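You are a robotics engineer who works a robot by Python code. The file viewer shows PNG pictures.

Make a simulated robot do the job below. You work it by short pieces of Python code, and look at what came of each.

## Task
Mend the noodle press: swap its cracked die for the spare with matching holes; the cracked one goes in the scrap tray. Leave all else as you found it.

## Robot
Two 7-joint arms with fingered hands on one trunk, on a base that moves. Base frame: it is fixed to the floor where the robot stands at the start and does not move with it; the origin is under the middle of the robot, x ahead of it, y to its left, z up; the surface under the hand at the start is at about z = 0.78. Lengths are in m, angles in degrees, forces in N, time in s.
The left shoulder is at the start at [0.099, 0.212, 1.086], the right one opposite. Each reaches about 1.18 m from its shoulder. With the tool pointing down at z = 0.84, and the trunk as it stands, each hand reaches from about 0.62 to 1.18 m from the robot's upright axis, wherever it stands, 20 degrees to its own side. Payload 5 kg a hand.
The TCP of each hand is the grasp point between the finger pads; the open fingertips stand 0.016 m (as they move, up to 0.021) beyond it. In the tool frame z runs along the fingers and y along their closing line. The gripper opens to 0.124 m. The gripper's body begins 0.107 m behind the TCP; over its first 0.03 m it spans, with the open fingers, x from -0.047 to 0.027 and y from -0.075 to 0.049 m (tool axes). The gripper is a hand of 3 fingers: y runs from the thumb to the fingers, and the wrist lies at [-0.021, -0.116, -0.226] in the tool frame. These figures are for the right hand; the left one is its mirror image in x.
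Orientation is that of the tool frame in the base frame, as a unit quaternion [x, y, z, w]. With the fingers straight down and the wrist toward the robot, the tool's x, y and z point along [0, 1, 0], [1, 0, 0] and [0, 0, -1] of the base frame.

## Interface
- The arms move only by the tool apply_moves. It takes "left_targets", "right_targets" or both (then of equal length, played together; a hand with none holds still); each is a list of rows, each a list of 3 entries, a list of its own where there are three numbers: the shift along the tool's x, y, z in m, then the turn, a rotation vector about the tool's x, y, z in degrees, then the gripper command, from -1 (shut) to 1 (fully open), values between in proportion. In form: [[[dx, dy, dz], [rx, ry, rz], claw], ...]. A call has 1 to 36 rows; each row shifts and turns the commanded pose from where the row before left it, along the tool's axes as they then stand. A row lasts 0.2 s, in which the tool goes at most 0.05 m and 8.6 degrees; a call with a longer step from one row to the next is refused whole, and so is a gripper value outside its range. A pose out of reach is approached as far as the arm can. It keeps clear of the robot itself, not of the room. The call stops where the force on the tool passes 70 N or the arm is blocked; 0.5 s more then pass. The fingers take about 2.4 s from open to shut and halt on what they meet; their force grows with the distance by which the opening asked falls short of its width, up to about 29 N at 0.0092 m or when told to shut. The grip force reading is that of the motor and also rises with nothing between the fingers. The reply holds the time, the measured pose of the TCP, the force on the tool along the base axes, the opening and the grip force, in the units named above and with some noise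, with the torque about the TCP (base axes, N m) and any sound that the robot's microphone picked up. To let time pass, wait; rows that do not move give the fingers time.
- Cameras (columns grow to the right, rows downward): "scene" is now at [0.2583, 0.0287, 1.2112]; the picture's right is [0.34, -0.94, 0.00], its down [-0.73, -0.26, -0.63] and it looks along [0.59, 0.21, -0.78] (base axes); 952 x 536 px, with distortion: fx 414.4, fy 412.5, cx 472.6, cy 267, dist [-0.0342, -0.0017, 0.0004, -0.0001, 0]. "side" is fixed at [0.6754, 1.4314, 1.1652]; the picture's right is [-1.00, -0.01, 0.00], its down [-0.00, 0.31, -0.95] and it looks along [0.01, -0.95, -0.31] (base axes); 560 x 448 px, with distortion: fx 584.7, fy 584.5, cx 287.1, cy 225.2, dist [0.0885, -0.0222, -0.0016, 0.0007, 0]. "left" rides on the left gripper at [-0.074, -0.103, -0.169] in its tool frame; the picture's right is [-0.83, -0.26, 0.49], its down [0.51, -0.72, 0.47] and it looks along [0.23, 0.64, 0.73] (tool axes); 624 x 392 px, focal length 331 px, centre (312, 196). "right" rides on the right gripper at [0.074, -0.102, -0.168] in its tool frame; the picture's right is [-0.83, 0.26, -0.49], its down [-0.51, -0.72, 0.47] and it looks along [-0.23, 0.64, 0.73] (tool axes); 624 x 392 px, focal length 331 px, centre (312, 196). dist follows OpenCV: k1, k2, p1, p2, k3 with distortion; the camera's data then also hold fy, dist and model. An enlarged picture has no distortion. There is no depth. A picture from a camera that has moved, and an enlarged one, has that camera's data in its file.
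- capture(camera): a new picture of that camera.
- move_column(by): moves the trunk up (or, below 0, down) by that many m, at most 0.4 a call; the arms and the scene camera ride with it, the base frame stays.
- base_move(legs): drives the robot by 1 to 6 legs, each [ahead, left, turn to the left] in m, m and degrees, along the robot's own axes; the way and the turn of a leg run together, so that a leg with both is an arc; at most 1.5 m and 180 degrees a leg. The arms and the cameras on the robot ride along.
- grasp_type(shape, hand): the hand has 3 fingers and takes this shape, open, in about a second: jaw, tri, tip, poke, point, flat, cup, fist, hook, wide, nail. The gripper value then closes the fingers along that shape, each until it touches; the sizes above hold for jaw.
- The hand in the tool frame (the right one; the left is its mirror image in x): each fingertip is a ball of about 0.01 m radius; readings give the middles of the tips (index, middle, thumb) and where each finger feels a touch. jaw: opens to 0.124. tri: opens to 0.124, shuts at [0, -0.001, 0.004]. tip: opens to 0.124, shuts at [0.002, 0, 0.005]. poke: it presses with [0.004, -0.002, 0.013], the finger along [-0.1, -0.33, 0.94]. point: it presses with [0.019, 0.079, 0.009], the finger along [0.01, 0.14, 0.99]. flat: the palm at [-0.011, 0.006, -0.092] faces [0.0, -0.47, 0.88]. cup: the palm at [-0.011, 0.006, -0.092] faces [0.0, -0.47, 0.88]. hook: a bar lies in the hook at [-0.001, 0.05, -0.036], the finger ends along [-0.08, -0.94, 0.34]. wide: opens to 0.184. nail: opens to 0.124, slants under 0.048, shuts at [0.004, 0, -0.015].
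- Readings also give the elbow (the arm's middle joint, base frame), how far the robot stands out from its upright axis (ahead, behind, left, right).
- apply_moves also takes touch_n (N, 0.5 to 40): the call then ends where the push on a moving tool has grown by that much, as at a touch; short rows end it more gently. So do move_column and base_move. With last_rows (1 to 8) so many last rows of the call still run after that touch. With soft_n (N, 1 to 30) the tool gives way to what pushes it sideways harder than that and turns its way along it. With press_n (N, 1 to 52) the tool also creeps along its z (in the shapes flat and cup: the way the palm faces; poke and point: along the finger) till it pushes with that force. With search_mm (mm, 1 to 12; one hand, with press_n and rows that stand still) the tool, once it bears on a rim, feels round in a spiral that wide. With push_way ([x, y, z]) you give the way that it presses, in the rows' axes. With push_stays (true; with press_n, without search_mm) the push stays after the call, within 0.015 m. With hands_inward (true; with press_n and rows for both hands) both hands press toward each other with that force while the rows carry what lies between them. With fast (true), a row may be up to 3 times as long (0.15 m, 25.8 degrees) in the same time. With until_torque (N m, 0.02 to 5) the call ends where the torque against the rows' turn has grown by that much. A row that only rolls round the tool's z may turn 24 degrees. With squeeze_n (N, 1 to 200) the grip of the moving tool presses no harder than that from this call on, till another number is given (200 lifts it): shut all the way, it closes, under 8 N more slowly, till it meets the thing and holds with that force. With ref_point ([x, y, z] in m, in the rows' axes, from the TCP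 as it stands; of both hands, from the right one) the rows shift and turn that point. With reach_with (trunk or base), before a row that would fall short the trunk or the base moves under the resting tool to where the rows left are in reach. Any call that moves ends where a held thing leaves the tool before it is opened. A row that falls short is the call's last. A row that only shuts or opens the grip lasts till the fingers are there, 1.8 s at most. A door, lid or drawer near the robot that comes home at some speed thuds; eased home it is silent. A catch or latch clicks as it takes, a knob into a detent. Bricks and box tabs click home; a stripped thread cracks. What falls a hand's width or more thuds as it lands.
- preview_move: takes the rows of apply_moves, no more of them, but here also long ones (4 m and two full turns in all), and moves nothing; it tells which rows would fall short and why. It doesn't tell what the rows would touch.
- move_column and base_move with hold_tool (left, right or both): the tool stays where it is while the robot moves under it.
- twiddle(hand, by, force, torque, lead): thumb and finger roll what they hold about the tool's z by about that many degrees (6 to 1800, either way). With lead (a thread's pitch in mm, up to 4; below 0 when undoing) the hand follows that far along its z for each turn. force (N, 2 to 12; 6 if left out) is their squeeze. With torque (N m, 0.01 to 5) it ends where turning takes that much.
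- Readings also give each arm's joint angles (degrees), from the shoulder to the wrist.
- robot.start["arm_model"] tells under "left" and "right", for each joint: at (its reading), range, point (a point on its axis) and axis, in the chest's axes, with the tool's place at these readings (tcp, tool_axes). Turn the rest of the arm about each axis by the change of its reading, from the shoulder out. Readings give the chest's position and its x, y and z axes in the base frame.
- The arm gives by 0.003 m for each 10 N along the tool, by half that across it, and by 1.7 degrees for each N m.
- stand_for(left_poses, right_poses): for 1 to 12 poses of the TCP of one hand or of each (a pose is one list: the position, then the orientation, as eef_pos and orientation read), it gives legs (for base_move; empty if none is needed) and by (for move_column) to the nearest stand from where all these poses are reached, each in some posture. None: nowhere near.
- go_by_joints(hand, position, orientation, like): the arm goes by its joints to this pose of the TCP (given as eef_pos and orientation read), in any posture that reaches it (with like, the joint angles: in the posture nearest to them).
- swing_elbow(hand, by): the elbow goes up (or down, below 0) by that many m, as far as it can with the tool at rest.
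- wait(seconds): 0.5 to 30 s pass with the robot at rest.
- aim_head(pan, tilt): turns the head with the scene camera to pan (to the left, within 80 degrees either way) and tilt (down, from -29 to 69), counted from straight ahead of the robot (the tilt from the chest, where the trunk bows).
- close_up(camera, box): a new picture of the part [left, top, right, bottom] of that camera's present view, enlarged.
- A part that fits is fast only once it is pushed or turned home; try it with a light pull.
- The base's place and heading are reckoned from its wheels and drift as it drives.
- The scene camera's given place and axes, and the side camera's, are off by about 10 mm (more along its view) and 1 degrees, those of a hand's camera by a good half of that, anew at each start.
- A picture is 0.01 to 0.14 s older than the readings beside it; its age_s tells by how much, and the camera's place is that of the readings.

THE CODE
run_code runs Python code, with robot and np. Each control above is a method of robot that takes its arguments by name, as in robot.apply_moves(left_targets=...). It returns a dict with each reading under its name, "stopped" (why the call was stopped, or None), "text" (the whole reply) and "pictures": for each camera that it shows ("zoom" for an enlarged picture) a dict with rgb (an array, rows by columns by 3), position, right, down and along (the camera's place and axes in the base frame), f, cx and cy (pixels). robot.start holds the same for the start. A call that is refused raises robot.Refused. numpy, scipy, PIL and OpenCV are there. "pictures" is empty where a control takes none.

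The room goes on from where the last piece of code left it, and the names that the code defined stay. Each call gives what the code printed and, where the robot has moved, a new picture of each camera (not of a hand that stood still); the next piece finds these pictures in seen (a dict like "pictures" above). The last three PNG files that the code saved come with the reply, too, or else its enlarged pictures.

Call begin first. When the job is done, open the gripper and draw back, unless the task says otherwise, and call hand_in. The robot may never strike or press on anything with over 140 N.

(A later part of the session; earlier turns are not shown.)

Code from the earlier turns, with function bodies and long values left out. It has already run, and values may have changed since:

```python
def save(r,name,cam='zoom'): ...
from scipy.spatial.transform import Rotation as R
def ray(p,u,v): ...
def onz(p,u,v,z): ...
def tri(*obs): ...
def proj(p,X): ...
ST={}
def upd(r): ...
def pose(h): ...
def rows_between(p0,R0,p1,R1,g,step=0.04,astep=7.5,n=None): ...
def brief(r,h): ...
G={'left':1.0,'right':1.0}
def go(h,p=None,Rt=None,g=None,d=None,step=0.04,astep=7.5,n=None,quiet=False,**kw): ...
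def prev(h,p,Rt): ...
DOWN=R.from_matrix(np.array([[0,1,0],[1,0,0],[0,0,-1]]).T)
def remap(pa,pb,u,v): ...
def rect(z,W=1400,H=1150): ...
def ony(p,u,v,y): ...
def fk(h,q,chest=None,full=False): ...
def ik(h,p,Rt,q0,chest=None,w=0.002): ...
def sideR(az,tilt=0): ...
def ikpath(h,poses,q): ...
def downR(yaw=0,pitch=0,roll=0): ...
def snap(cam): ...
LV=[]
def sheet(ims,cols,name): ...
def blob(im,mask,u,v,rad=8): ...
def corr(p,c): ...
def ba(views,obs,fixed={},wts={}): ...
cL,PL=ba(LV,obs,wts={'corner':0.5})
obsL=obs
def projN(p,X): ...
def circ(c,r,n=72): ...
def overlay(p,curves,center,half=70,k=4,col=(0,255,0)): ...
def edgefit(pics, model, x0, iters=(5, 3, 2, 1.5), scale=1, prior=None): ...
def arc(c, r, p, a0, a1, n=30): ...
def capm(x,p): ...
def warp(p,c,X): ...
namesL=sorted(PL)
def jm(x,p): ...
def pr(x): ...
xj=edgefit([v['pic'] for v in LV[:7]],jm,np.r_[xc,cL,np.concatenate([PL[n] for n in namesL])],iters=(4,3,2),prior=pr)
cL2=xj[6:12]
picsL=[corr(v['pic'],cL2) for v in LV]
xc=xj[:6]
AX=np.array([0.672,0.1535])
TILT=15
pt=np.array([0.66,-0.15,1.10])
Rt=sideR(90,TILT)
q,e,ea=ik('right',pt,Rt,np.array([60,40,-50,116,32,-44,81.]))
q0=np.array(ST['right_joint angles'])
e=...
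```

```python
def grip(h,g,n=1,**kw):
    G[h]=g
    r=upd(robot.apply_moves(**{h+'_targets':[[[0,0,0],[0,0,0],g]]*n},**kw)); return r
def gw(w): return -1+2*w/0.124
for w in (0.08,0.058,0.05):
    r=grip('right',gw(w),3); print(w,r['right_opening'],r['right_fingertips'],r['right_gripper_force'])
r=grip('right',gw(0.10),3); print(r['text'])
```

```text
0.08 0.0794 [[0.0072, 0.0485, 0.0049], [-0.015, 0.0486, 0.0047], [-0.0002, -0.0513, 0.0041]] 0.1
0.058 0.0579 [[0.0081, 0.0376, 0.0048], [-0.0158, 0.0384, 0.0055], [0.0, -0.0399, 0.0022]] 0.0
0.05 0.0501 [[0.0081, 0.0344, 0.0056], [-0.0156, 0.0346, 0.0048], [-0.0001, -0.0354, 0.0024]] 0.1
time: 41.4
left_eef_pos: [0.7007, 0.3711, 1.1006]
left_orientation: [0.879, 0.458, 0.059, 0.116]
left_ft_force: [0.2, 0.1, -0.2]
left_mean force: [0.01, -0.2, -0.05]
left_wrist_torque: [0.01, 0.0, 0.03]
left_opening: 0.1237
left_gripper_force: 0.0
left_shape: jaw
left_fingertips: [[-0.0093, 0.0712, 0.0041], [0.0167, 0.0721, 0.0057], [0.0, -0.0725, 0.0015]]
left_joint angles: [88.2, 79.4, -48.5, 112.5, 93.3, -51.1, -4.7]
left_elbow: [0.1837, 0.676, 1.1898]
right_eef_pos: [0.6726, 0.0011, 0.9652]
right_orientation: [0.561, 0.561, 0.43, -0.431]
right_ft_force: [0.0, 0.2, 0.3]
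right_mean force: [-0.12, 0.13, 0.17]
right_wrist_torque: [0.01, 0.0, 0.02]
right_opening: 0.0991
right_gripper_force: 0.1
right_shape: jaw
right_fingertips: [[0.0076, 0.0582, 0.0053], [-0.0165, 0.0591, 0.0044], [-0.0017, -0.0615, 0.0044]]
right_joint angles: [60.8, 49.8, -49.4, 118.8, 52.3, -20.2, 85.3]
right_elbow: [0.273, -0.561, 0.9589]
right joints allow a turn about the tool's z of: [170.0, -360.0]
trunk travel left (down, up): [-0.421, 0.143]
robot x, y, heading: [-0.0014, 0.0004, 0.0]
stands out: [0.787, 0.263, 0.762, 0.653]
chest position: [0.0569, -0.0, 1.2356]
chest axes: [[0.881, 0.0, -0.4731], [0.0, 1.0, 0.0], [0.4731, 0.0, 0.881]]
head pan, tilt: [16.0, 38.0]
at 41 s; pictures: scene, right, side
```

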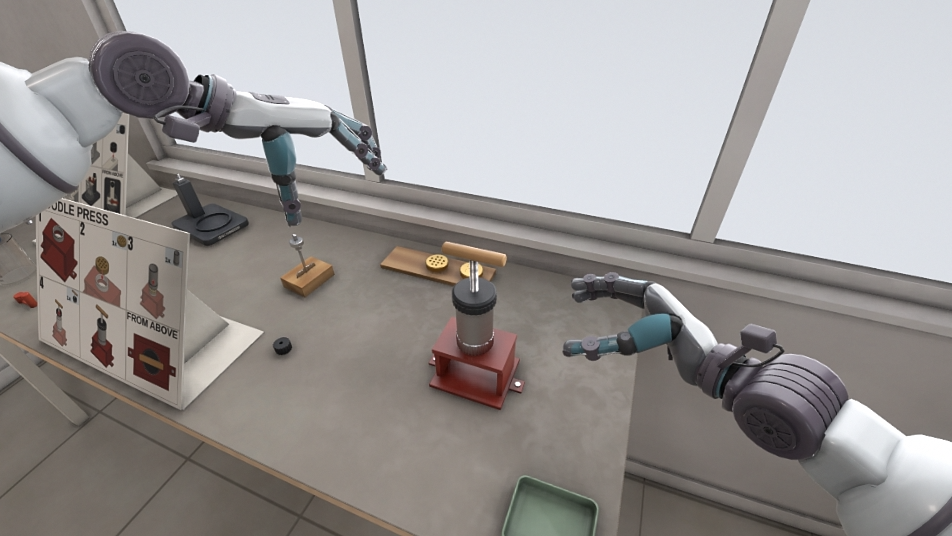

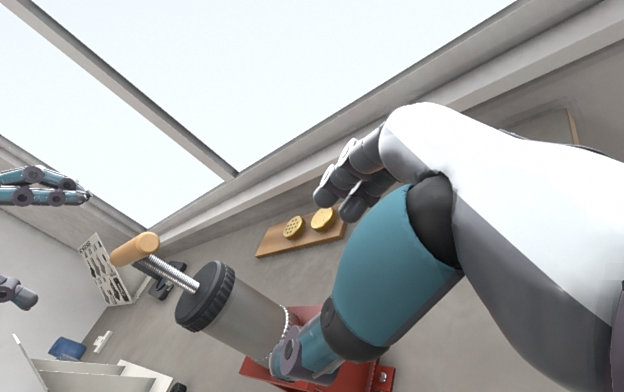

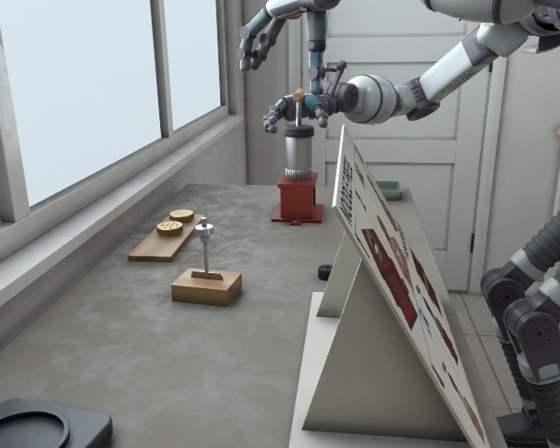

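```python
ZG=0.926
Rg=sideR(90,TILT); pg=np.r_[AX,ZG]
grip('right',1.0)
r=go('right',pg-0.07*Rg.apply([0,0,1]),Rg)
r=go('right',pg,Rg,touch_n=5)
r=robot.close_up(camera='side',box=[230,80,370,230]); save(r,'b.png')
r=robot.close_up(camera='scene',box=[400,240,620,400]); save(r,'a.png')
```

```text
t 43.5 stop None right [0.6717, 0.085, 0.9435] [0.561, 0.561, 0.43, -0.431] F [-0.1, 0.5, 0.2] T [-0.03, 0.03, 0.02] op 0.1222 gf 0.0 elb [0.2864, -0.4772, 0.89] j [57.1, 37.1, -47.2, 116.7, 40.9, -27.3, 87.5]
t 46.8 stop None right [0.6719, 0.154, 0.9253] [0.561, 0.561, 0.43, -0.431] F [0.8, -0.3, -0.2] T [0.0, -0.03, -0.01] op 0.1222 gf 0.0 elb [0.2965, -0.4106, 0.8513] j [55.7, 27.9, -47.9, 113.4, 33.3, -30.5, 88.2]
at 47 s; pictures: scene, right, side, b.png, a.png
```

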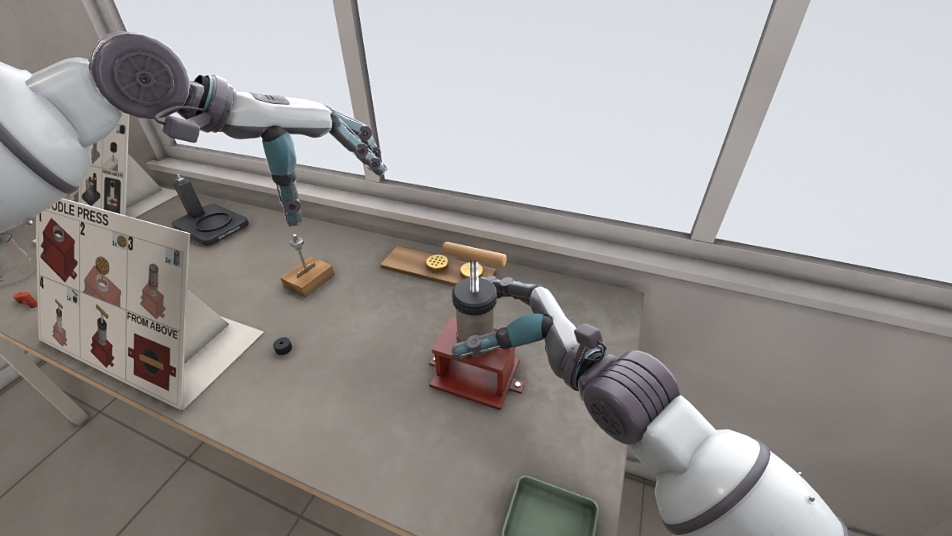

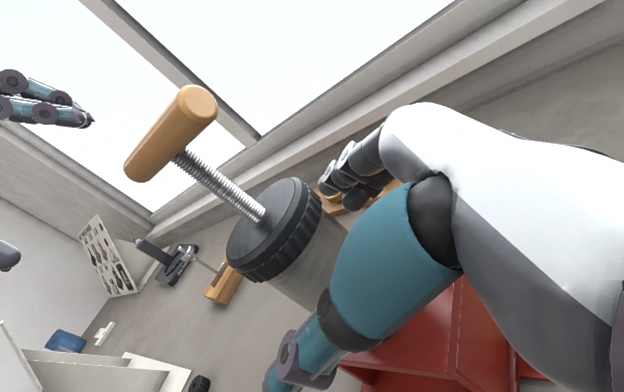

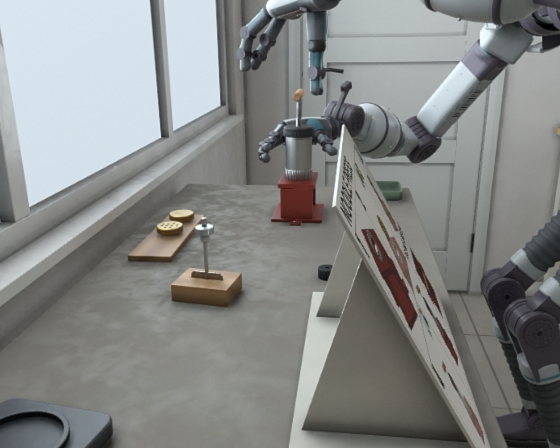

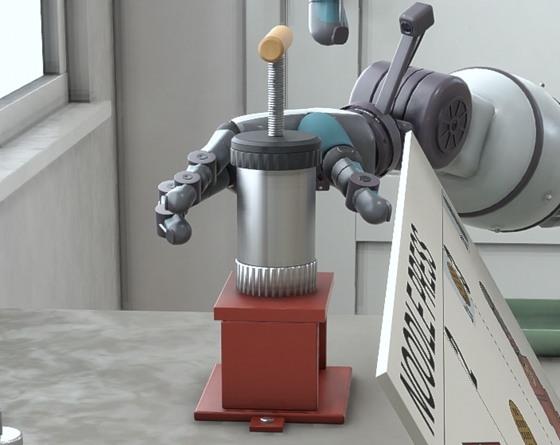

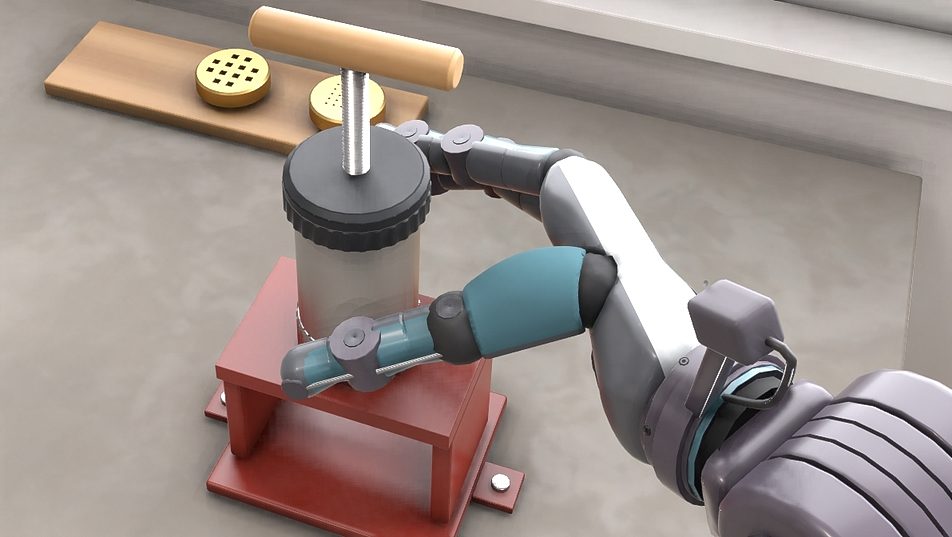

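```python
r=upd(robot.swing_elbow(hand='right',by=0.06)); brief(r,'right')
r=go('right',pg,sideR(45,TILT),astep=5,touch_n=8)
r=robot.close_up(camera='side',box=[230,60,450,240]); save(r,'b.png')
```

```text
t 48.0 stop None right [0.6717, 0.1541, 0.9251] [0.561, 0.561, 0.43, -0.431] F [-0.3, 0.8, 0.4] T [-0.02, -0.01, -0.01] op 0.1222 gf 0.0 elb [0.3397, -0.4503, 0.9065] j [65.7, 34.0, -60.9, 113.4, 20.4, -25.3, 110.0]
t 50.6 stop None right [0.671, 0.1511, 0.9267] [0.732, 0.304, 0.563, -0.233] F [-0.1, 1.5, 0.3] T [-0.02, 0.03, 0.02] op 0.1222 gf 0.1 elb [0.2041, -0.2468, 0.7647] j [41.1, 7.6, -48.8, 119.3, -38.5, -64.1, 127.2]
at 51 s; pictures: scene, right, side, b.png
```

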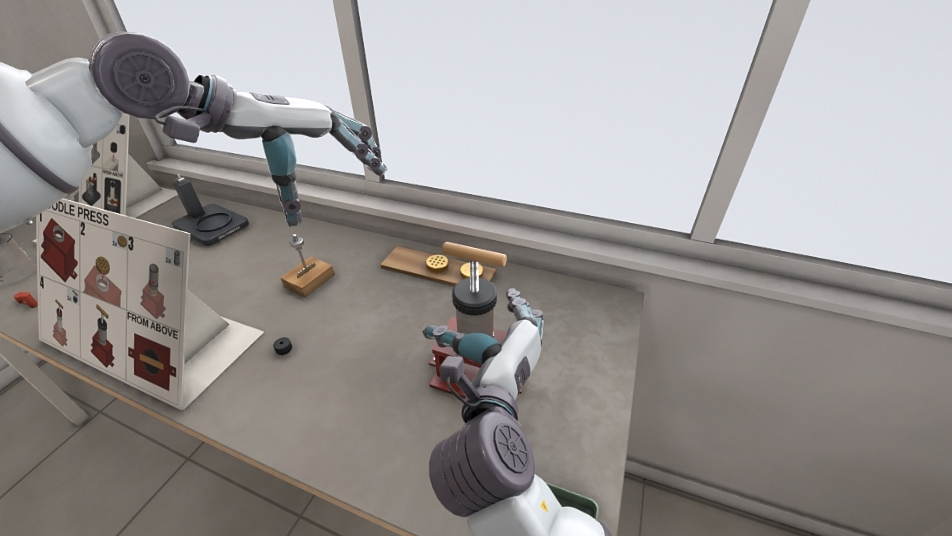

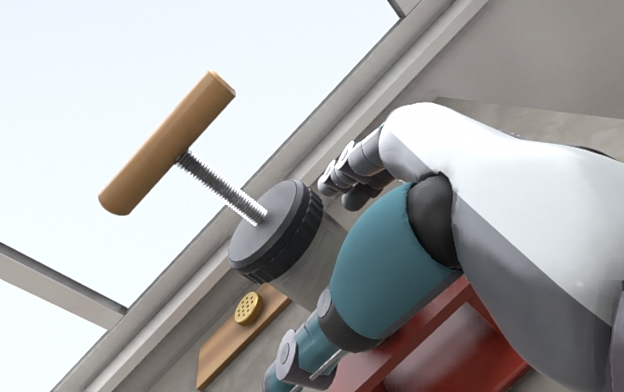

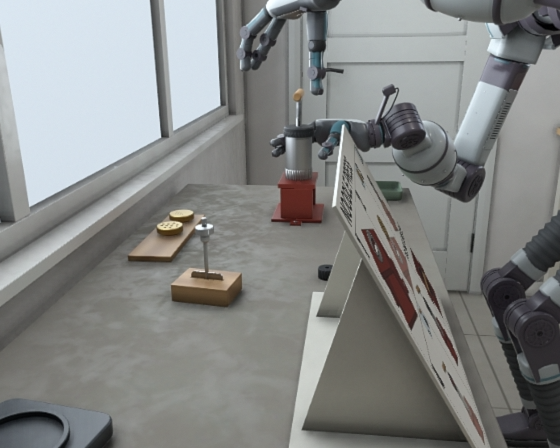

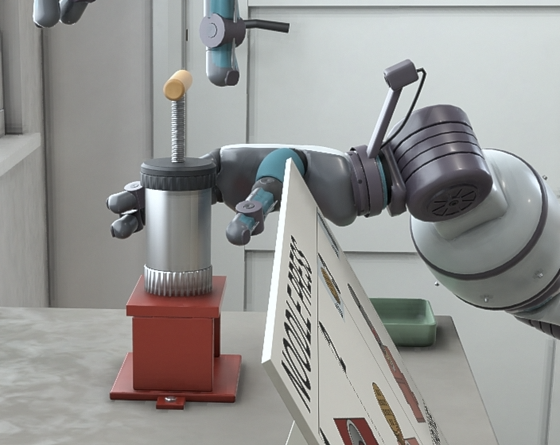

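```python
def still(h,s=0.6,quiet=False):
    r=upd(robot.wait(seconds=s))
    if not quiet: print('  still',r[h+'_eef_pos'],'az/tilt',aztilt(h),'meanF',r.get(h+'_mean force'),'T',r[h+'_wrist_torque'],'op',r[h+'_opening'],'gf',r[h+'_gripper_force'])
    return r
def aztilt(h):
    Rr=pose(h)[1]; z=Rr.apply([0,0,1]); y=Rr.apply([0,1,0])
    return np.round([np.degrees(np.arctan2(y[0],-y[1])),np.degrees(np.arcsin(-z[2])),np.degrees(np.arcsin(y[2]))],2)
still('right')
go('right',pg,sideR(50,TILT),g=gw(0.08),n=3); still('right')
r=grip('right',-1,1,squeeze_n=6); r=grip('right',-1,4); print(r['text'])
```

```text
still [0.671, 0.1514, 0.9268] az/tilt [45.05 14.9   0.07] meanF [-0.21, -0.07, -0.27] T [-0.01, 0.02, -0.01] op 0.1222 gf 0.1
t 52.3 stop None right [0.6725, 0.1548, 0.9243] [0.719, 0.333, 0.553, -0.256] F [-0.5, -0.4, -1.7] T [-0.01, 0.0, -0.01] op 0.0874 gf 7.4 elb [0.2131, -0.2677, 0.7734] j [42.3, 10.0, -48.4, 119.8, -33.1, -60.7, 125.7]
  still [0.6726, 0.1547, 0.9243] az/tilt [49.69 14.88  0.01] meanF [-0.33, -0.2, 0.14] T [0.01, 0.02, 0.01] op 0.0811 gf 0.1
time: 55.4
left_eef_pos: [0.701, 0.371, 1.1005]
left_orientation: [0.879, 0.458, 0.059, 0.116]
left_ft_force: [0.3, -0.5, 0.4]
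left_mean force: [0.05, 0.07, 0.15]
left_wrist_torque: [0.0, -0.02, -0.03]
left_opening: 0.1237
left_gripper_force: 0.1
left_shape: jaw
left_fingertips: [[-0.0093, 0.0712, 0.0041], [0.0167, 0.0721, 0.0057], [0.0, -0.0725, 0.0015]]
left_joint angles: [88.1, 79.4, -48.5, 112.5, 93.3, -51.1, -4.7]
left_elbow: [0.1837, 0.676, 1.1898]
right_eef_pos: [0.6719, 0.1544, 0.9275]
right_orientation: [0.719, 0.333, 0.553, -0.256]
right_ft_force: [2.2, -0.7, -0.2]
right_mean force: [2.47, -0.82, 0.28]
right_wrist_torque: [0.02, -0.02, 0.02]
right_opening: 0.0521
right_gripper_force: 5.9
right_shape: jaw
right_fingertips: [[0.0073, 0.0348, 0.0047], [-0.0163, 0.0365, 0.0049], [-0.0002, -0.0383, 0.004]]
right_touch: [[0.0082, 0.0281, 0.0016], [-0.0168, 0.0283, 0.0044], [0.0007, -0.029, 0.0029]]
right_joint angles: [42.3, 10.1, -48.4, 119.7, -33.1, -60.7, 125.7]
right_elbow: [0.2131, -0.2677, 0.7734]
right joints allow a turn about the tool's z of: [120.0, -350.0]
trunk travel left (down, up): [-0.421, 0.143]
robot x, y, heading: [-0.0014, 0.0004, 0.0]
stands out: [0.787, 0.263, 0.761, 0.358]
chest position: [0.057, -0.0002, 1.2361]
chest axes: [[0.8812, 0.0, -0.4727], [0.0, 1.0, 0.0001], [0.4727, -0.0001, 0.8812]]
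head pan, tilt: [16.0, 38.0]
at 55 s; pictures: scene, right, side
```

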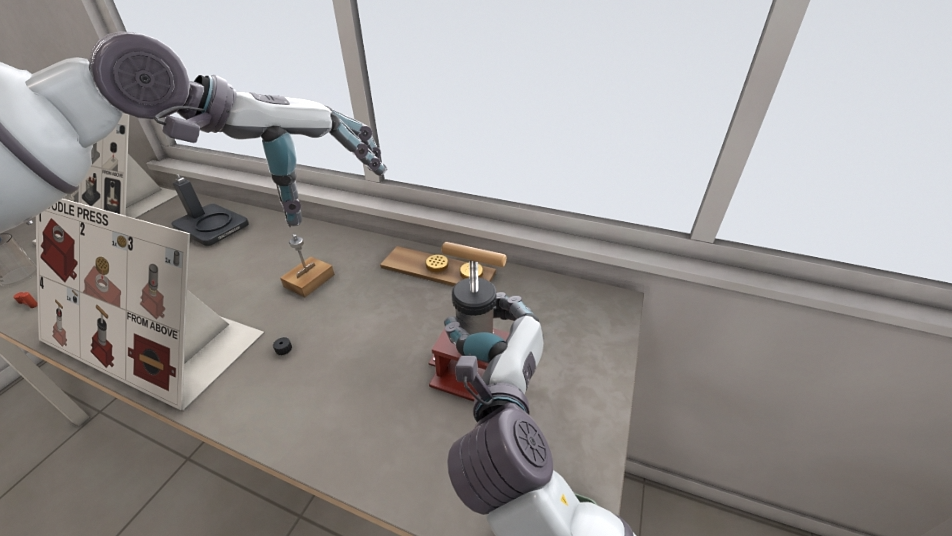

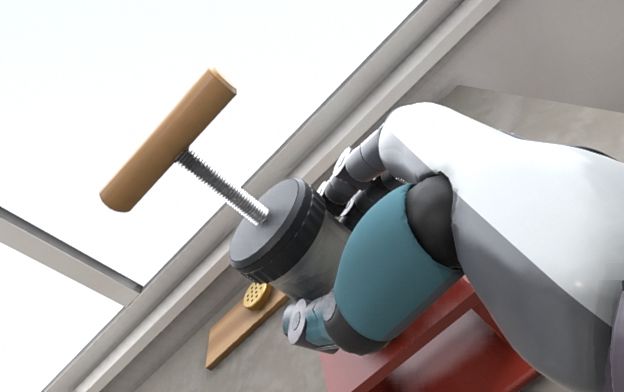

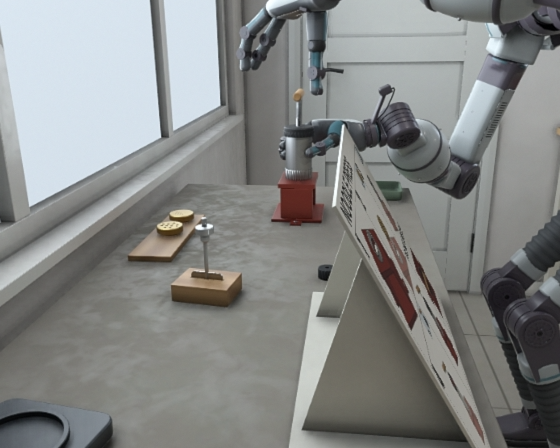

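```python
for i in range(3): still('right',0.5)
r=grip('right',-1,4,squeeze_n=200); print(r['right_fingertips'],r.get('right_touch')); still('right')
def turn_rows(h,deg,dz=0,step=3,dxy=(0,0)):
    n=int(np.ceil(abs(deg)/step)); R0=pose(h)[1]; up=R0.inv().apply([0,0,1]); rows=[]; Rc=R0
    for i in range(n):
        rows.append([list(map(float,Rc.inv().apply([dxy[0]/n,dxy[1]/n,dz/n]))),list(map(float,up*deg/n)),float(G[h])])
        Rc=Rc*R.from_rotvec(up*np.radians(deg/n))
    return rows
r=upd(robot.apply_moves(right_targets=turn_rows('right',12,step=1.5),until_torque=0.9)); print(r['text']); still('right')
```

```text
still [0.6719, 0.1544, 0.9275] az/tilt [49.69 14.88  0.01] meanF [2.47, -1.47, 0.3] T [0.0, -0.03, 0.02] op 0.0521 gf 6.0
  still [0.6719, 0.1544, 0.9275] az/tilt [49.69 14.88  0.01] meanF [2.46, -1.21, 0.23] T [-0.01, 0.0, 0.02] op 0.0521 gf 6.1
  still [0.6719, 0.1544, 0.9275] az/tilt [49.69 14.88  0.01] meanF [2.35, -1.26, 0.04] T [-0.04, 0.02, 0.02] op 0.0521 gf 5.9
[[0.008, 0.0334, 0.0046], [-0.0148, 0.0354, 0.0046], [0.0009, -0.0358, 0.0023]] [[0.0079, 0.0277, 0.0017], [-0.0149, 0.0282, 0.0052], [-0.0001, -0.0291, 0.0016]]
  still [0.6722, 0.1548, 0.9272] az/tilt [49.8  14.97  0.22] meanF [3.18, 0.71, 0.31] T [-0.07, -0.04, 0.05] op 0.0477 gf 28.8
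time: 60.4
left_eef_pos: [0.7009, 0.3709, 1.1005]
left_orientation: [0.879, 0.458, 0.06, 0.115]
left_ft_force: [-0.3, 0.6, -0.9]
left_wrist_torque: [-0.02, 0.01, 0.01]
left_opening: 0.1237
left_gripper_force: 0.1
left_shape: jaw
left_fingertips: [[-0.0093, 0.0712, 0.0041], [0.0167, 0.0721, 0.0057], [0.0, -0.0725, 0.0015]]
left_joint angles: [88.2, 79.4, -48.5, 112.5, 93.3, -51.1, -4.7]
left_elbow: [0.1837, 0.676, 1.1898]
right_eef_pos: [0.6726, 0.1546, 0.927]
right_orientation: [0.682, 0.407, 0.524, -0.307]
right_ft_force: [0.8, -0.1, 0.5]
right_wrist_torque: [-0.04, -0.01, -0.26]
right_opening: 0.0468
right_gripper_force: 29.2
right_shape: jaw
right_fingertips: [[0.0092, 0.0317, 0.0044], [-0.0165, 0.0338, 0.0043], [0.0005, -0.0366, 0.0038]]
right_touch: [[0.0079, 0.0267, 0.0019], [-0.0149, 0.0275, 0.0051], [0.0005, -0.0297, 0.0024]]
right_joint angles: [46.8, 17.6, -48.9, 120.3, -18.8, -52.4, 122.7]
right_elbow: [0.2426, -0.33, 0.791]
right joints allow a turn about the tool's z of: [120.0, -310.0]
trunk travel left (down, up): [-0.421, 0.143]
robot x, y, heading: [-0.0014, 0.0004, 0.0]
stands out: [0.787, 0.263, 0.761, 0.417]
chest position: [0.0571, -0.0002, 1.2357]
chest axes: [[0.881, 0.0001, -0.4732], [0.0, 1.0, 0.0002], [0.4732, -0.0002, 0.881]]
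head pan, tilt: [16.0, 38.0]
  still [0.6725, 0.1547, 0.927] az/tilt [61.56 15.08  0.39] meanF [2.29, -0.69, 0.87] T [-0.06, 0.01, -0.32] op 0.0468 gf 29.3
at 61 s; pictures: scene, right, side
```

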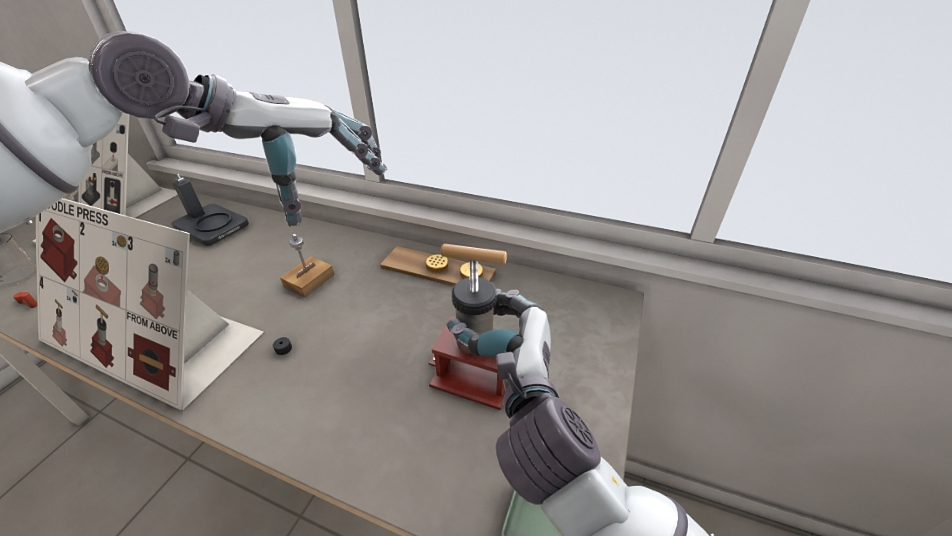

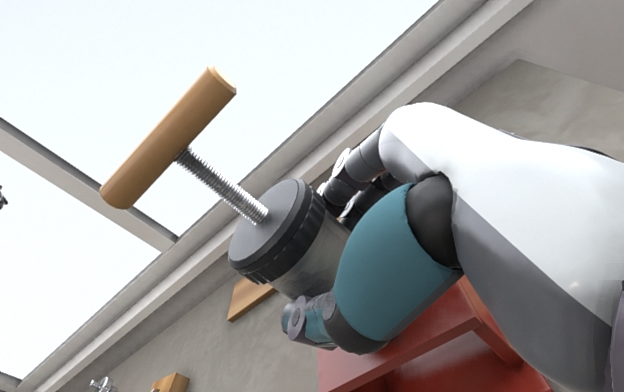

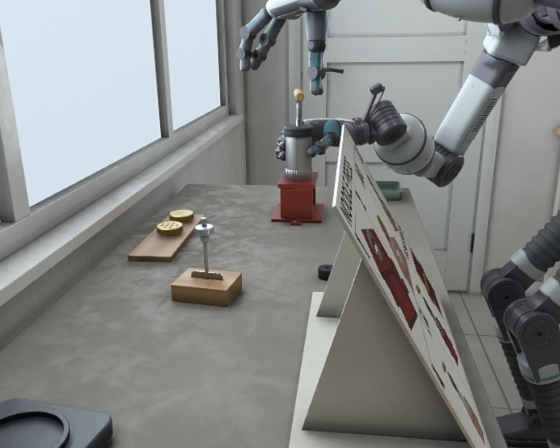

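```python
LOG=[]
def turn(deg,dz=0,step=2,tq=0.9,dxy=(0,0),**kw):
    r=upd(robot.apply_moves(right_targets=turn_rows('right',deg,dz,step,dxy)+[[[0,0,0],[0,0,0],G['right']]]*3,until_torque=tq,**kw))
    extra=[l for l in r['text'].split('\n') if 'sound' in l or 'heard' in l or 'click' in l or 'micro' in l]
    print(r['right_eef_pos'],aztilt('right'),'F',r.get('right_mean force',r['right_ft_force']),'T',r['right_wrist_torque'],'op',r['right_opening'],r['stopped'],extra)
    return r
for i in range(9):
    r=turn(8,dz=0.00005)
    if r['stopped'] or np.linalg.norm(r['right_ft_force'])>20: break
print(r['right_elbow'],r['right_joint angles'])
```

```text
[0.6722, 0.155, 0.9271] [69.61 14.77  0.03] F [2.57, 1.51, 1.32] T [-0.06, 0.01, -0.2] op 0.0468 None []
[0.6723, 0.1551, 0.9272] [77.73 15.02 -0.  ] F [0.36, 1.89, 0.74] T [-0.08, -0.01, -0.07] op 0.0466 None []
[0.6735, 0.1568, 0.927] [85.82 15.07 -0.14] F [1.71, 3.36, 0.77] T [-0.07, 0.02, -0.08] op 0.0464 None []
[0.6734, 0.1571, 0.9271] [93.8  14.83 -0.15] F [-1.74, 2.3, 1.01] T [-0.07, 0.03, -0.09] op 0.0463 None []
[0.673, 0.1571, 0.9272] [101.74  14.95  -0.09] F [-3.17, 1.07, 0.45] T [-0.09, 0.04, -0.04] op 0.0457 None []
[0.6713, 0.157, 0.9263] [109.8   15.22  -0.03] F [-4.39, 2.16, 2.4] T [-0.02, 0.03, -0.06] op 0.0453 None []
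[0.671, 0.157, 0.9262] [117.68  14.85   0.25] F [-4.35, 1.85, 1.35] T [-0.03, -0.06, -0.07] op 0.0453 None []
[0.6712, 0.1568, 0.9275] [125.76  15.16   0.18] F [-3.91, 2.58, 1.98] T [0.01, -0.08, -0.05] op 0.0455 None []
[0.6709, 0.1568, 0.9275] [133.91  14.97   0.1 ] F [-5.25, 2.07, 1.77] T [0.0, -0.08, -0.03] op 0.0455 None []
[0.5256, -0.3778, 1.2166] [119.7, 23.7, -126.2, 84.7, 31.1, 40.9, 129.5]
at 75 s; pictures: scene, right, side
```

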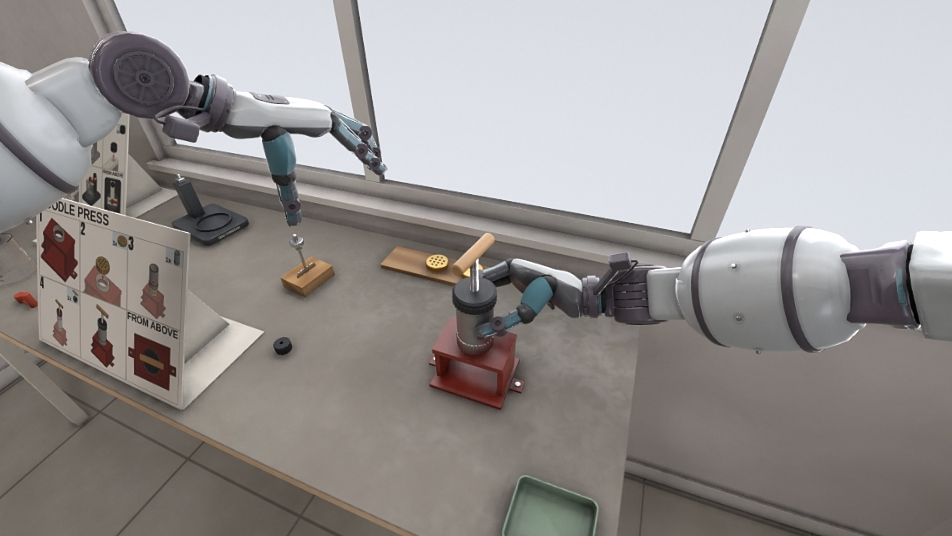

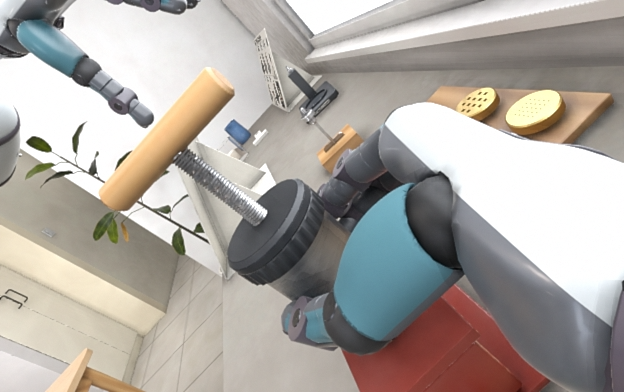

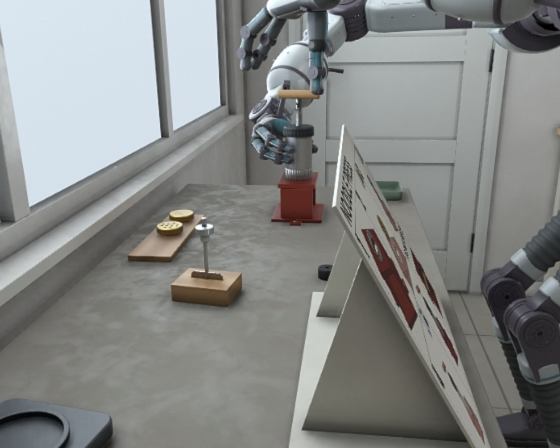

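```python
TOT=84.1
def shift(h,d,n=1,hold=3,**kw):
    R0=pose(h)[1]; v=list(map(float,R0.inv().apply(np.array(d,float)/n)))
    r=upd(robot.apply_moves(**{h+'_targets':[[v,[0,0,0],float(G[h])]]*n+[[[0,0,0],[0,0,0],float(G[h])]]*hold},**kw))
    extra=[l for l in r['text'].split('\n') if 'sound' in l or 'heard' in l or 'click' in l or 'micro' in l]
    print(r[h+'_eef_pos'],aztilt(h),'F',r.get(h+'_mean force',r[h+'_ft_force']),'T',r[h+'_wrist_torque'],'op',r[h+'_opening'],r['stopped'],extra)
    return r
k=0
for i in range(4):
    r=shift('right',[0,0,0.001]); k+=1
    if r['right_ft_force'][2]<-10: break
print(r['right_fingertips'],r.get('right_touch'))
r=robot.close_up(camera='side',box=[250,110,350,190]); save(r,'b.png')
r=shift('right',[0,0,-0.001*k],n=2)
```

```text
[0.6709, 0.1568, 0.9277] [133.91  14.97   0.1 ] F [-5.88, 1.51, 0.22] T [0.02, -0.05, -0.06] op 0.0452 None []
[0.6709, 0.1569, 0.928] [133.91  14.95  -0.08] F [-6.07, 1.21, -2.4] T [-0.04, -0.07, -0.04] op 0.0452 None []
[0.6712, 0.1561, 0.9285] [133.89  15.04  -0.05] F [-6.17, 3.33, -4.2] T [-0.01, -0.07, -0.05] op 0.045 None []
[0.6712, 0.1561, 0.9287] [133.8   15.06  -0.11] F [-5.83, 3.5, -5.78] T [-0.04, -0.08, -0.06] op 0.045 None []
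[[0.0074, 0.0319, 0.0054], [-0.0148, 0.0337, 0.0058], [0.0004, -0.0374, 0.004]] [[0.0084, 0.0263, 0.0015], [-0.0146, 0.0267, 0.0064], [-0.0002, -0.0297, 0.0031]]
[0.6713, 0.1562, 0.928] [133.91  14.97   0.1 ] F [-5.73, 1.41, 0.88] T [0.0, -0.1, 0.0] op 0.045 None []
at 80 s; pictures: scene, side, b.png
```

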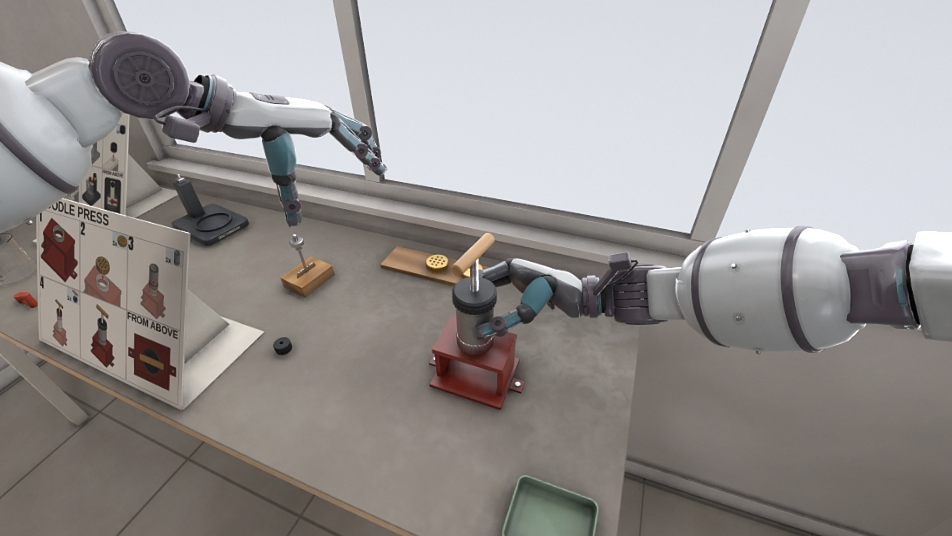

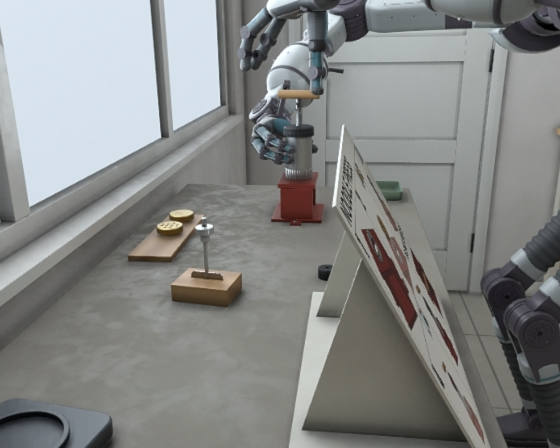

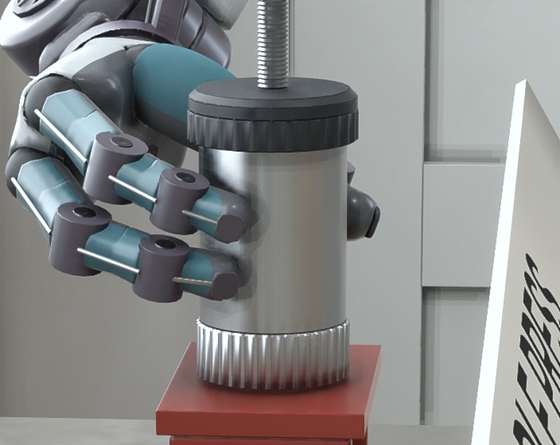

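```python
AXR=np.array([0.6725,0.1550])
def regrip(az,z,ax=None):
    ax=AXR if ax is None else ax
    grip('right',gw(0.085),2)
    r=go('right',np.r_[ax,z],sideR(az,TILT),astep=6,quiet=True)
    upd(robot.wait(seconds=0.5))
    p,Rr=pose('right')
    if np.linalg.norm(p-np.r_[ax,z])>0.0015:
        go('right',np.r_[ax,z],sideR(az,TILT),quiet=True); upd(robot.wait(seconds=0.5))
    print('before',ST['right_eef_pos'],aztilt('right'),ST['right_elbow'],ST['right_joint angles'])
    grip('right',-1,1,squeeze_n=10); grip('right',-1,2); r=grip('right',-1,4,squeeze_n=200)
    print('gripped',r['right_eef_pos'],aztilt('right'),r['right_mean force'],r['right_opening'],r['right_gripper_force'],r.get('right_touch'))
    return r
def pulltest(mx=5,lim=9):
    k=0
    for i in range(mx):
        r=shift('right',[0,0,0.0015]); k+=1
        if r['right_mean force'][2]<-lim: 
            shift('right',[0,0,-0.0015*k],n=2); return False
    return True
regrip(52,0.927)
a0=aztilt('right')[0]
for i in range(4):
    r=turn(20,dz=0.0002,step=3)
    if r['stopped']: break
TOT+=aztilt('right')[0]-a0; print('TOT',TOT)
print(pulltest())
r=robot.close_up(camera='side',box=[250,110,350,190]); save(r,'b.png')
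```

```text
before [0.6731, 0.1543, 0.9268] [52.07 15.31  0.03] [0.2185, -0.2761, 0.7727] [42.8, 11.1, -47.9, 119.9, -29.8, -59.0, 124.2]
gripped [0.6748, 0.1546, 0.9271] [52.22 15.3   0.01] [0.27, 3.28, 0.46] 0.0462 29.4 [[0.008, 0.0242, 0.004], [-0.0159, 0.027, 0.0033], [-0.0013, -0.0298, 0.0018]]
[0.6734, 0.1564, 0.9264] [72.24 14.88  0.41] F [-0.13, 5.62, 0.49] T [-0.03, -0.02, -0.07] op 0.0455 None []
[0.6729, 0.1566, 0.9278] [92.09 14.82  0.07] F [-1.94, 5.62, 0.12] T [0.0, 0.01, -0.07] op 0.0448 None []
[0.6714, 0.1585, 0.9285] [112.12  14.9    0.13] F [-4.53, 6.63, 0.43] T [0.02, 0.03, -0.05] op 0.0448 None []
[0.6711, 0.157, 0.9271] [132.18  15.     0.07] F [-7.55, 4.75, 2.4] T [0.02, 0.02, -0.09] op 0.0445 None []
TOT 164.06
[0.6712, 0.157, 0.9273] [132.22  15.06   0.1 ] F [-7.82, 5.32, 0.45] T [0.0, 0.01, -0.06] op 0.0445 None []
[0.6711, 0.1568, 0.9275] [132.28  14.79  -0.3 ] F [-7.64, 4.97, -4.6] T [-0.04, 0.09, -0.09] op 0.044 None []
[0.6692, 0.1574, 0.9276] [132.28  14.79  -0.3 ] F [-7.94, 5.14, -6.92] T [-0.11, 0.13, -0.06] op 0.0439 None []
[0.6691, 0.1574, 0.9278] [132.4   14.86  -0.47] F [-7.68, 4.93, -9.22] T [-0.12, 0.11, -0.06] op 0.0439 None []
[0.67, 0.1568, 0.9274] [132.35  14.72   0.02] F [-6.86, 4.72, 0.99] T [0.01, 0.03, -0.01] op 0.0436 None []
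False
at 103 s; pictures: scene, side, b.png
```

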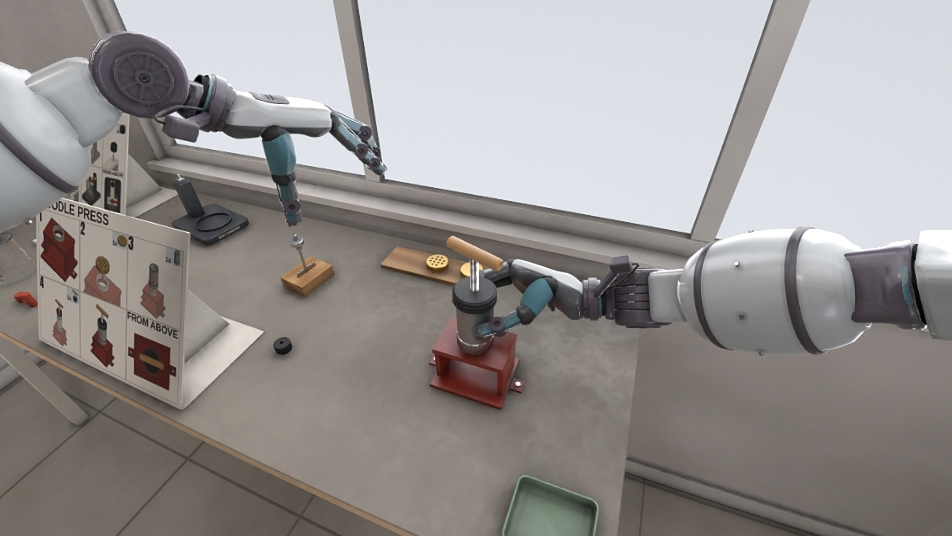

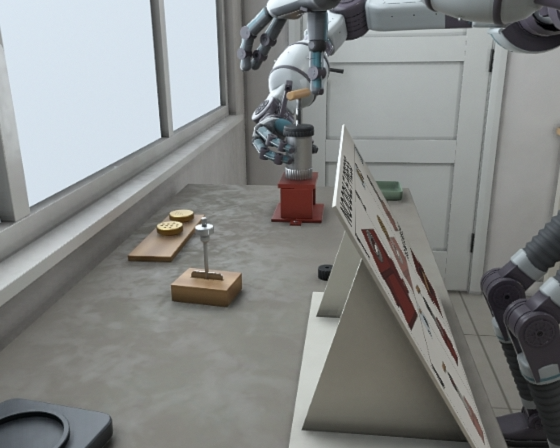

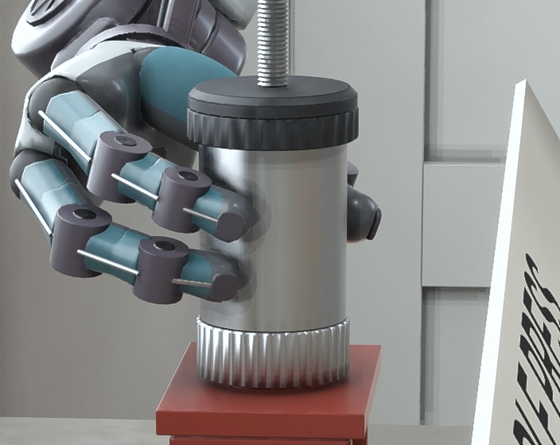

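```python
def relax(k=0.00018):
    F=np.array(ST.get('right_mean force',ST['right_ft_force'])); return np.clip(F[:2]*k,-0.0015,0.0015)
def stroke(z,az0=52,total=80):
    global TOT
    regrip(az0,z); a0=aztilt('right')[0]
    for i in range(4):
        r=turn(total/4,dz=0.00022,step=3,dxy=relax())
        if r['stopped']: break
    TOT+=aztilt('right')[0]-a0; print('TOT',TOT)
    shift('right',np.r_[relax(),0])
    return pulltest()
AXR=np.array([0.672,0.1555])
free=stroke(0.928); print(free)
if not free: free=stroke(0.929); print(free)
r=robot.close_up(camera='side',box=[250,110,350,190]); save(r,'b.png')
```

```text
before [0.6732, 0.1537, 0.9273] [51.99 15.12  0.22] [0.209, -0.273, 0.7691] [41.9, 10.3, -46.8, 120.3, -30.0, -58.4, 122.8]
gripped [0.6734, 0.154, 0.9272] [52.13 15.11  0.21] [0.5, 0.77, 0.49] 0.0473 29.1 [[0.0082, 0.027, 0.0025], [-0.0148, 0.0272, 0.0048], [0.0004, -0.0305, 0.0024]]
[0.6723, 0.1549, 0.9279] [72.12 15.12  0.35] F [1.17, 3.91, 1.19] T [-0.04, 0.0, -0.04] op 0.0458 None []
[0.673, 0.1561, 0.9284] [92.15 15.    0.12] F [-1.61, 3.05, -0.17] T [-0.05, -0.01, -0.05] op 0.0457 None []
[0.6716, 0.1565, 0.9285] [112.04  14.83   0.39] F [-4.4, 3.39, -0.34] T [-0.13, -0.04, -0.07] op 0.0448 None []
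[0.6708, 0.1572, 0.9284] [132.05  14.78   0.17] F [-4.5, 1.98, -0.14] T [-0.06, -0.05, -0.07] op 0.0447 None []
TOT 243.98000000000002
[0.6707, 0.1573, 0.9284] [132.05  14.78   0.17] F [-3.5, 2.1, -0.55] T [-0.03, -0.08, -0.05] op 0.0447 None []
[0.6706, 0.1573, 0.9287] [132.03  14.85   0.02] F [-3.15, 2.24, -2.61] T [-0.04, -0.03, -0.09] op 0.0447 None []
[0.6701, 0.1566, 0.9298] [132.01  14.91  -0.12] F [-3.18, 2.49, -6.69] T [-0.11, 0.05, -0.06] op 0.0446 None []
[0.67, 0.1566, 0.9301] [132.01  14.91  -0.12] F [-2.78, 2.44, -11.35] T [-0.16, 0.02, -0.04] op 0.0446 None []
[0.67, 0.157, 0.9289] [132.08  14.84   0.2 ] F [-2.66, 1.91, -2.69] T [-0.05, -0.05, 0.01] op 0.0447 None []
False
before [0.6707, 0.1544, 0.9293] [52.13 15.05 -0.12] [0.214, -0.2727, 0.7664] [42.4, 10.8, -47.5, 120.5, -29.8, -59.1, 123.6]
gripped [0.6711, 0.1545, 0.9293] [52.1  14.97 -0.08] [0.95, 0.24, 0.17] 0.048 29.3 [[0.0087, 0.0279, 0.0036], [-0.0167, 0.03, 0.0054], [0.0003, -0.027, 0.0033]]
[0.6722, 0.1556, 0.9292] [71.96 14.95 -0.01] F [-0.72, 0.47, 0.22] T [0.01, 0.04, -0.07] op 0.0472 None []
[0.6704, 0.1564, 0.929] [91.95 14.83 -0.14] F [-0.96, 0.09, -0.22] T [-0.05, 0.1, -0.04] op 0.0476 None []
[0.67, 0.156, 0.9288] [112.12  14.9    0.13] F [-3.13, 1.72, 0.15] T [-0.03, 0.03, -0.04] op 0.0471 None []
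[0.6689, 0.1554, 0.9295] [131.9   14.77   0.19] F [-3.63, 0.01, -0.18] T [-0.03, 0.0, -0.08] op 0.047 None []
TOT 323.78000000000003
[0.6689, 0.1554, 0.9295] [131.9   14.77   0.19] F [-3.48, 0.45, -0.03] T [-0.02, -0.02, -0.05] op 0.047 None []
[0.6694, 0.1544, 0.9293] [131.83  14.98  -0.07] F [-4.03, 0.97, -3.91] T [-0.05, 0.05, -0.05] op 0.0469 None []
[0.6694, 0.1544, 0.9296] [131.9   15.02  -0.15] F [-3.89, 1.33, -5.98] T [-0.06, 0.06, -0.04] op 0.0469 None []
[0.6689, 0.1554, 0.9316] [131.93  15.09  -0.12] F [-3.4, 0.98, -9.25] T [-0.07, 0.06, -0.05] op 0.046 None []
[0.6688, 0.1538, 0.9282] [132.04  14.99   0.09] F [-3.4, 0.86, -0.38] T [-0.03, -0.05, 0.03] op 0.0461 None []
False
at 155 s; pictures: scene, side, b.png
```

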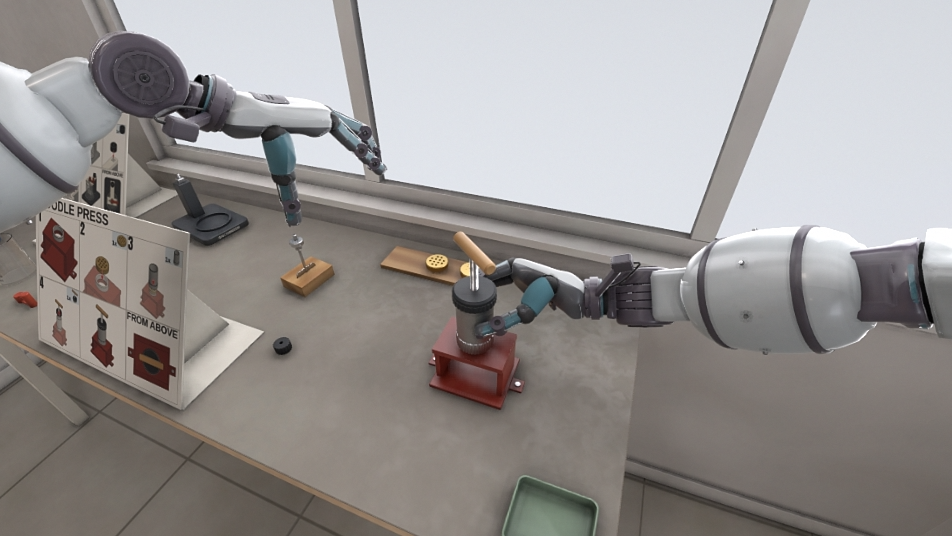

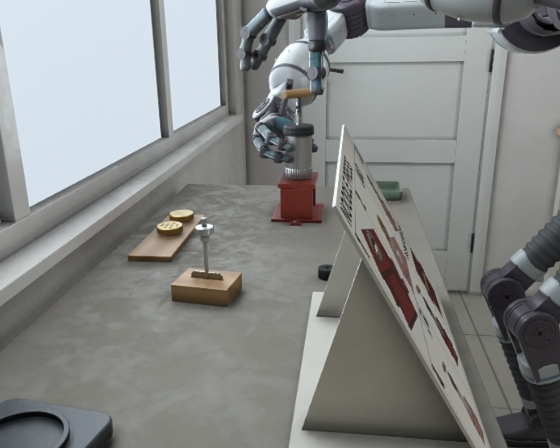

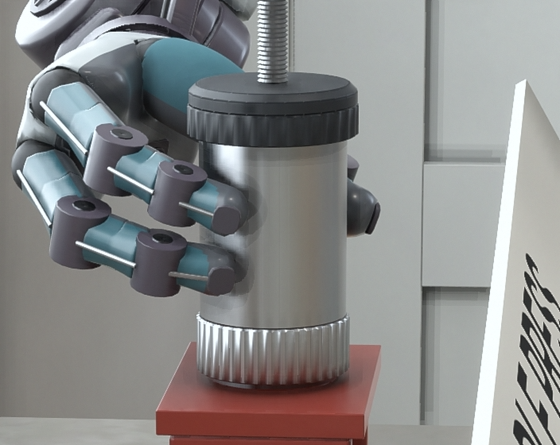

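```python
AXR=np.array([0.671,0.155])
free=stroke(0.930); print(free)
if not free: free=stroke(0.9305); print(free)
r=robot.close_up(camera='side',box=[250,110,350,190]); save(r,'b.png')
```

```text
before [0.6699, 0.1556, 0.9296] [51.79 15.12  0.07] [0.2106, -0.2667, 0.7702] [41.8, 10.0, -47.1, 120.4, -30.5, -59.1, 122.8]
gripped [0.671, 0.1565, 0.9292] [51.76 15.04  0.11] [2.04, 4.45, 0.03] 0.0495 28.7 [[0.0074, 0.0299, 0.0029], [-0.0161, 0.03, 0.0029], [0.0001, -0.0262, 0.0013]]
[0.67, 0.158, 0.9283] [71.91 15.23  0.1 ] F [-0.6, 2.54, 1.22] T [-0.04, -0.09, -0.03] op 0.049 None []
[0.6692, 0.1575, 0.9288] [91.81 15.11  0.16] F [-2.73, 2.92, 0.62] T [-0.03, 0.01, -0.06] op 0.0484 None []
[0.6686, 0.1576, 0.9304] [112.12  15.    -0.18] F [-5.1, 0.51, 0.35] T [-0.04, 0.0, -0.08] op 0.0479 None []
[0.6666, 0.1569, 0.929] [131.77  14.95   0.02] F [-6.07, -2.55, -0.15] T [-0.06, 0.05, -0.09] op 0.0477 None []
TOT 403.7900000000001
[0.6663, 0.1568, 0.9291] [131.77  14.95   0.02] F [-3.02, -0.89, 0.39] T [-0.07, 0.04, -0.04] op 0.0476 None []
[0.6663, 0.1568, 0.9293] [131.83  14.98  -0.07] F [-3.16, -1.18, -1.77] T [-0.12, 0.03, -0.02] op 0.0477 None []
[0.6664, 0.156, 0.9304] [131.75  15.01  -0.13] F [-2.63, -0.92, -3.62] T [-0.11, 0.09, -0.03] op 0.0477 None []
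[0.6671, 0.1571, 0.9306] [131.73  15.08  -0.28] F [-2.74, -0.87, -7.38] T [-0.16, 0.14, -0.09] op 0.0477 None []
[0.6673, 0.1568, 0.9309] [131.81  15.05  -0.21] F [-4.29, 0.44, -10.7] T [-0.17, 0.12, -0.07] op 0.0467 None []
[0.6677, 0.1566, 0.9291] [131.84  15.13  -0.  ] F [-4.07, -2.03, 0.02] T [-0.06, -0.05, -0.01] op 0.0469 None []
False
before [0.6712, 0.154, 0.9284] [51.97 14.64 -0.18] [0.2148, -0.2764, 0.772] [42.2, 10.6, -47.4, 120.4, -30.2, -58.9, 123.7]
gripped [0.6729, 0.1541, 0.9299] [51.98 14.86 -0.11] [2.78, -1.12, 0.31] 0.0479 29.4 [[0.0088, 0.0262, 0.0028], [-0.0157, 0.0282, 0.0052], [-0.0006, -0.0277, 0.0029]]
[0.6729, 0.1544, 0.9301] [71.9  15.24 -0.31] F [-0.44, 1.09, 0.61] T [-0.07, -0.07, 0.0] op 0.0461 None []
[0.6728, 0.1541, 0.929] [91.51 15.17  0.03] F [-1.37, 1.72, 0.09] T [-0.05, -0.01, -0.04] op 0.0461 None []
[0.6727, 0.1545, 0.9292] [111.88  15.1   -0.29] F [-3.31, 2.12, 0.12] T [0.03, -0.09, -0.03] op 0.0456 None []
[0.672, 0.1566, 0.9289] [131.74  15.03   0.05] F [-3.53, 2.12, 0.15] T [-0.01, -0.05, -0.07] op 0.0457 None []
TOT 483.55000000000007
[0.672, 0.1566, 0.9289] [131.74  15.03   0.05] F [-3.6, 2.26, -0.04] T [-0.02, -0.04, -0.04] op 0.0457 None []
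[0.6719, 0.1566, 0.9291] [131.76  15.16  -0.07] F [-2.1, 2.27, -2.37] T [-0.05, 0.0, -0.04] op 0.0457 None []
[0.6718, 0.1565, 0.9294] [131.64  15.13  -0.16] F [-1.11, 3.45, -4.36] T [-0.05, 0.01, 0.01] op 0.0457 None []
[0.6706, 0.156, 0.9315] [131.62  15.19  -0.3 ] F [-1.08, 3.91, -8.52] T [-0.1, 0.05, -0.02] op 0.0457 None []
[0.6707, 0.1561, 0.9315] [131.62  15.19  -0.3 ] F [-2.7, 3.31, -9.29] T [-0.1, 0.06, -0.04] op 0.0457 None []
[0.6709, 0.1551, 0.9286] [131.93  15.1    0.06] F [-1.06, 3.8, 0.31] T [0.0, -0.05, 0.02] op 0.046 None []
False
at 205 s; pictures: scene, side, b.png
```

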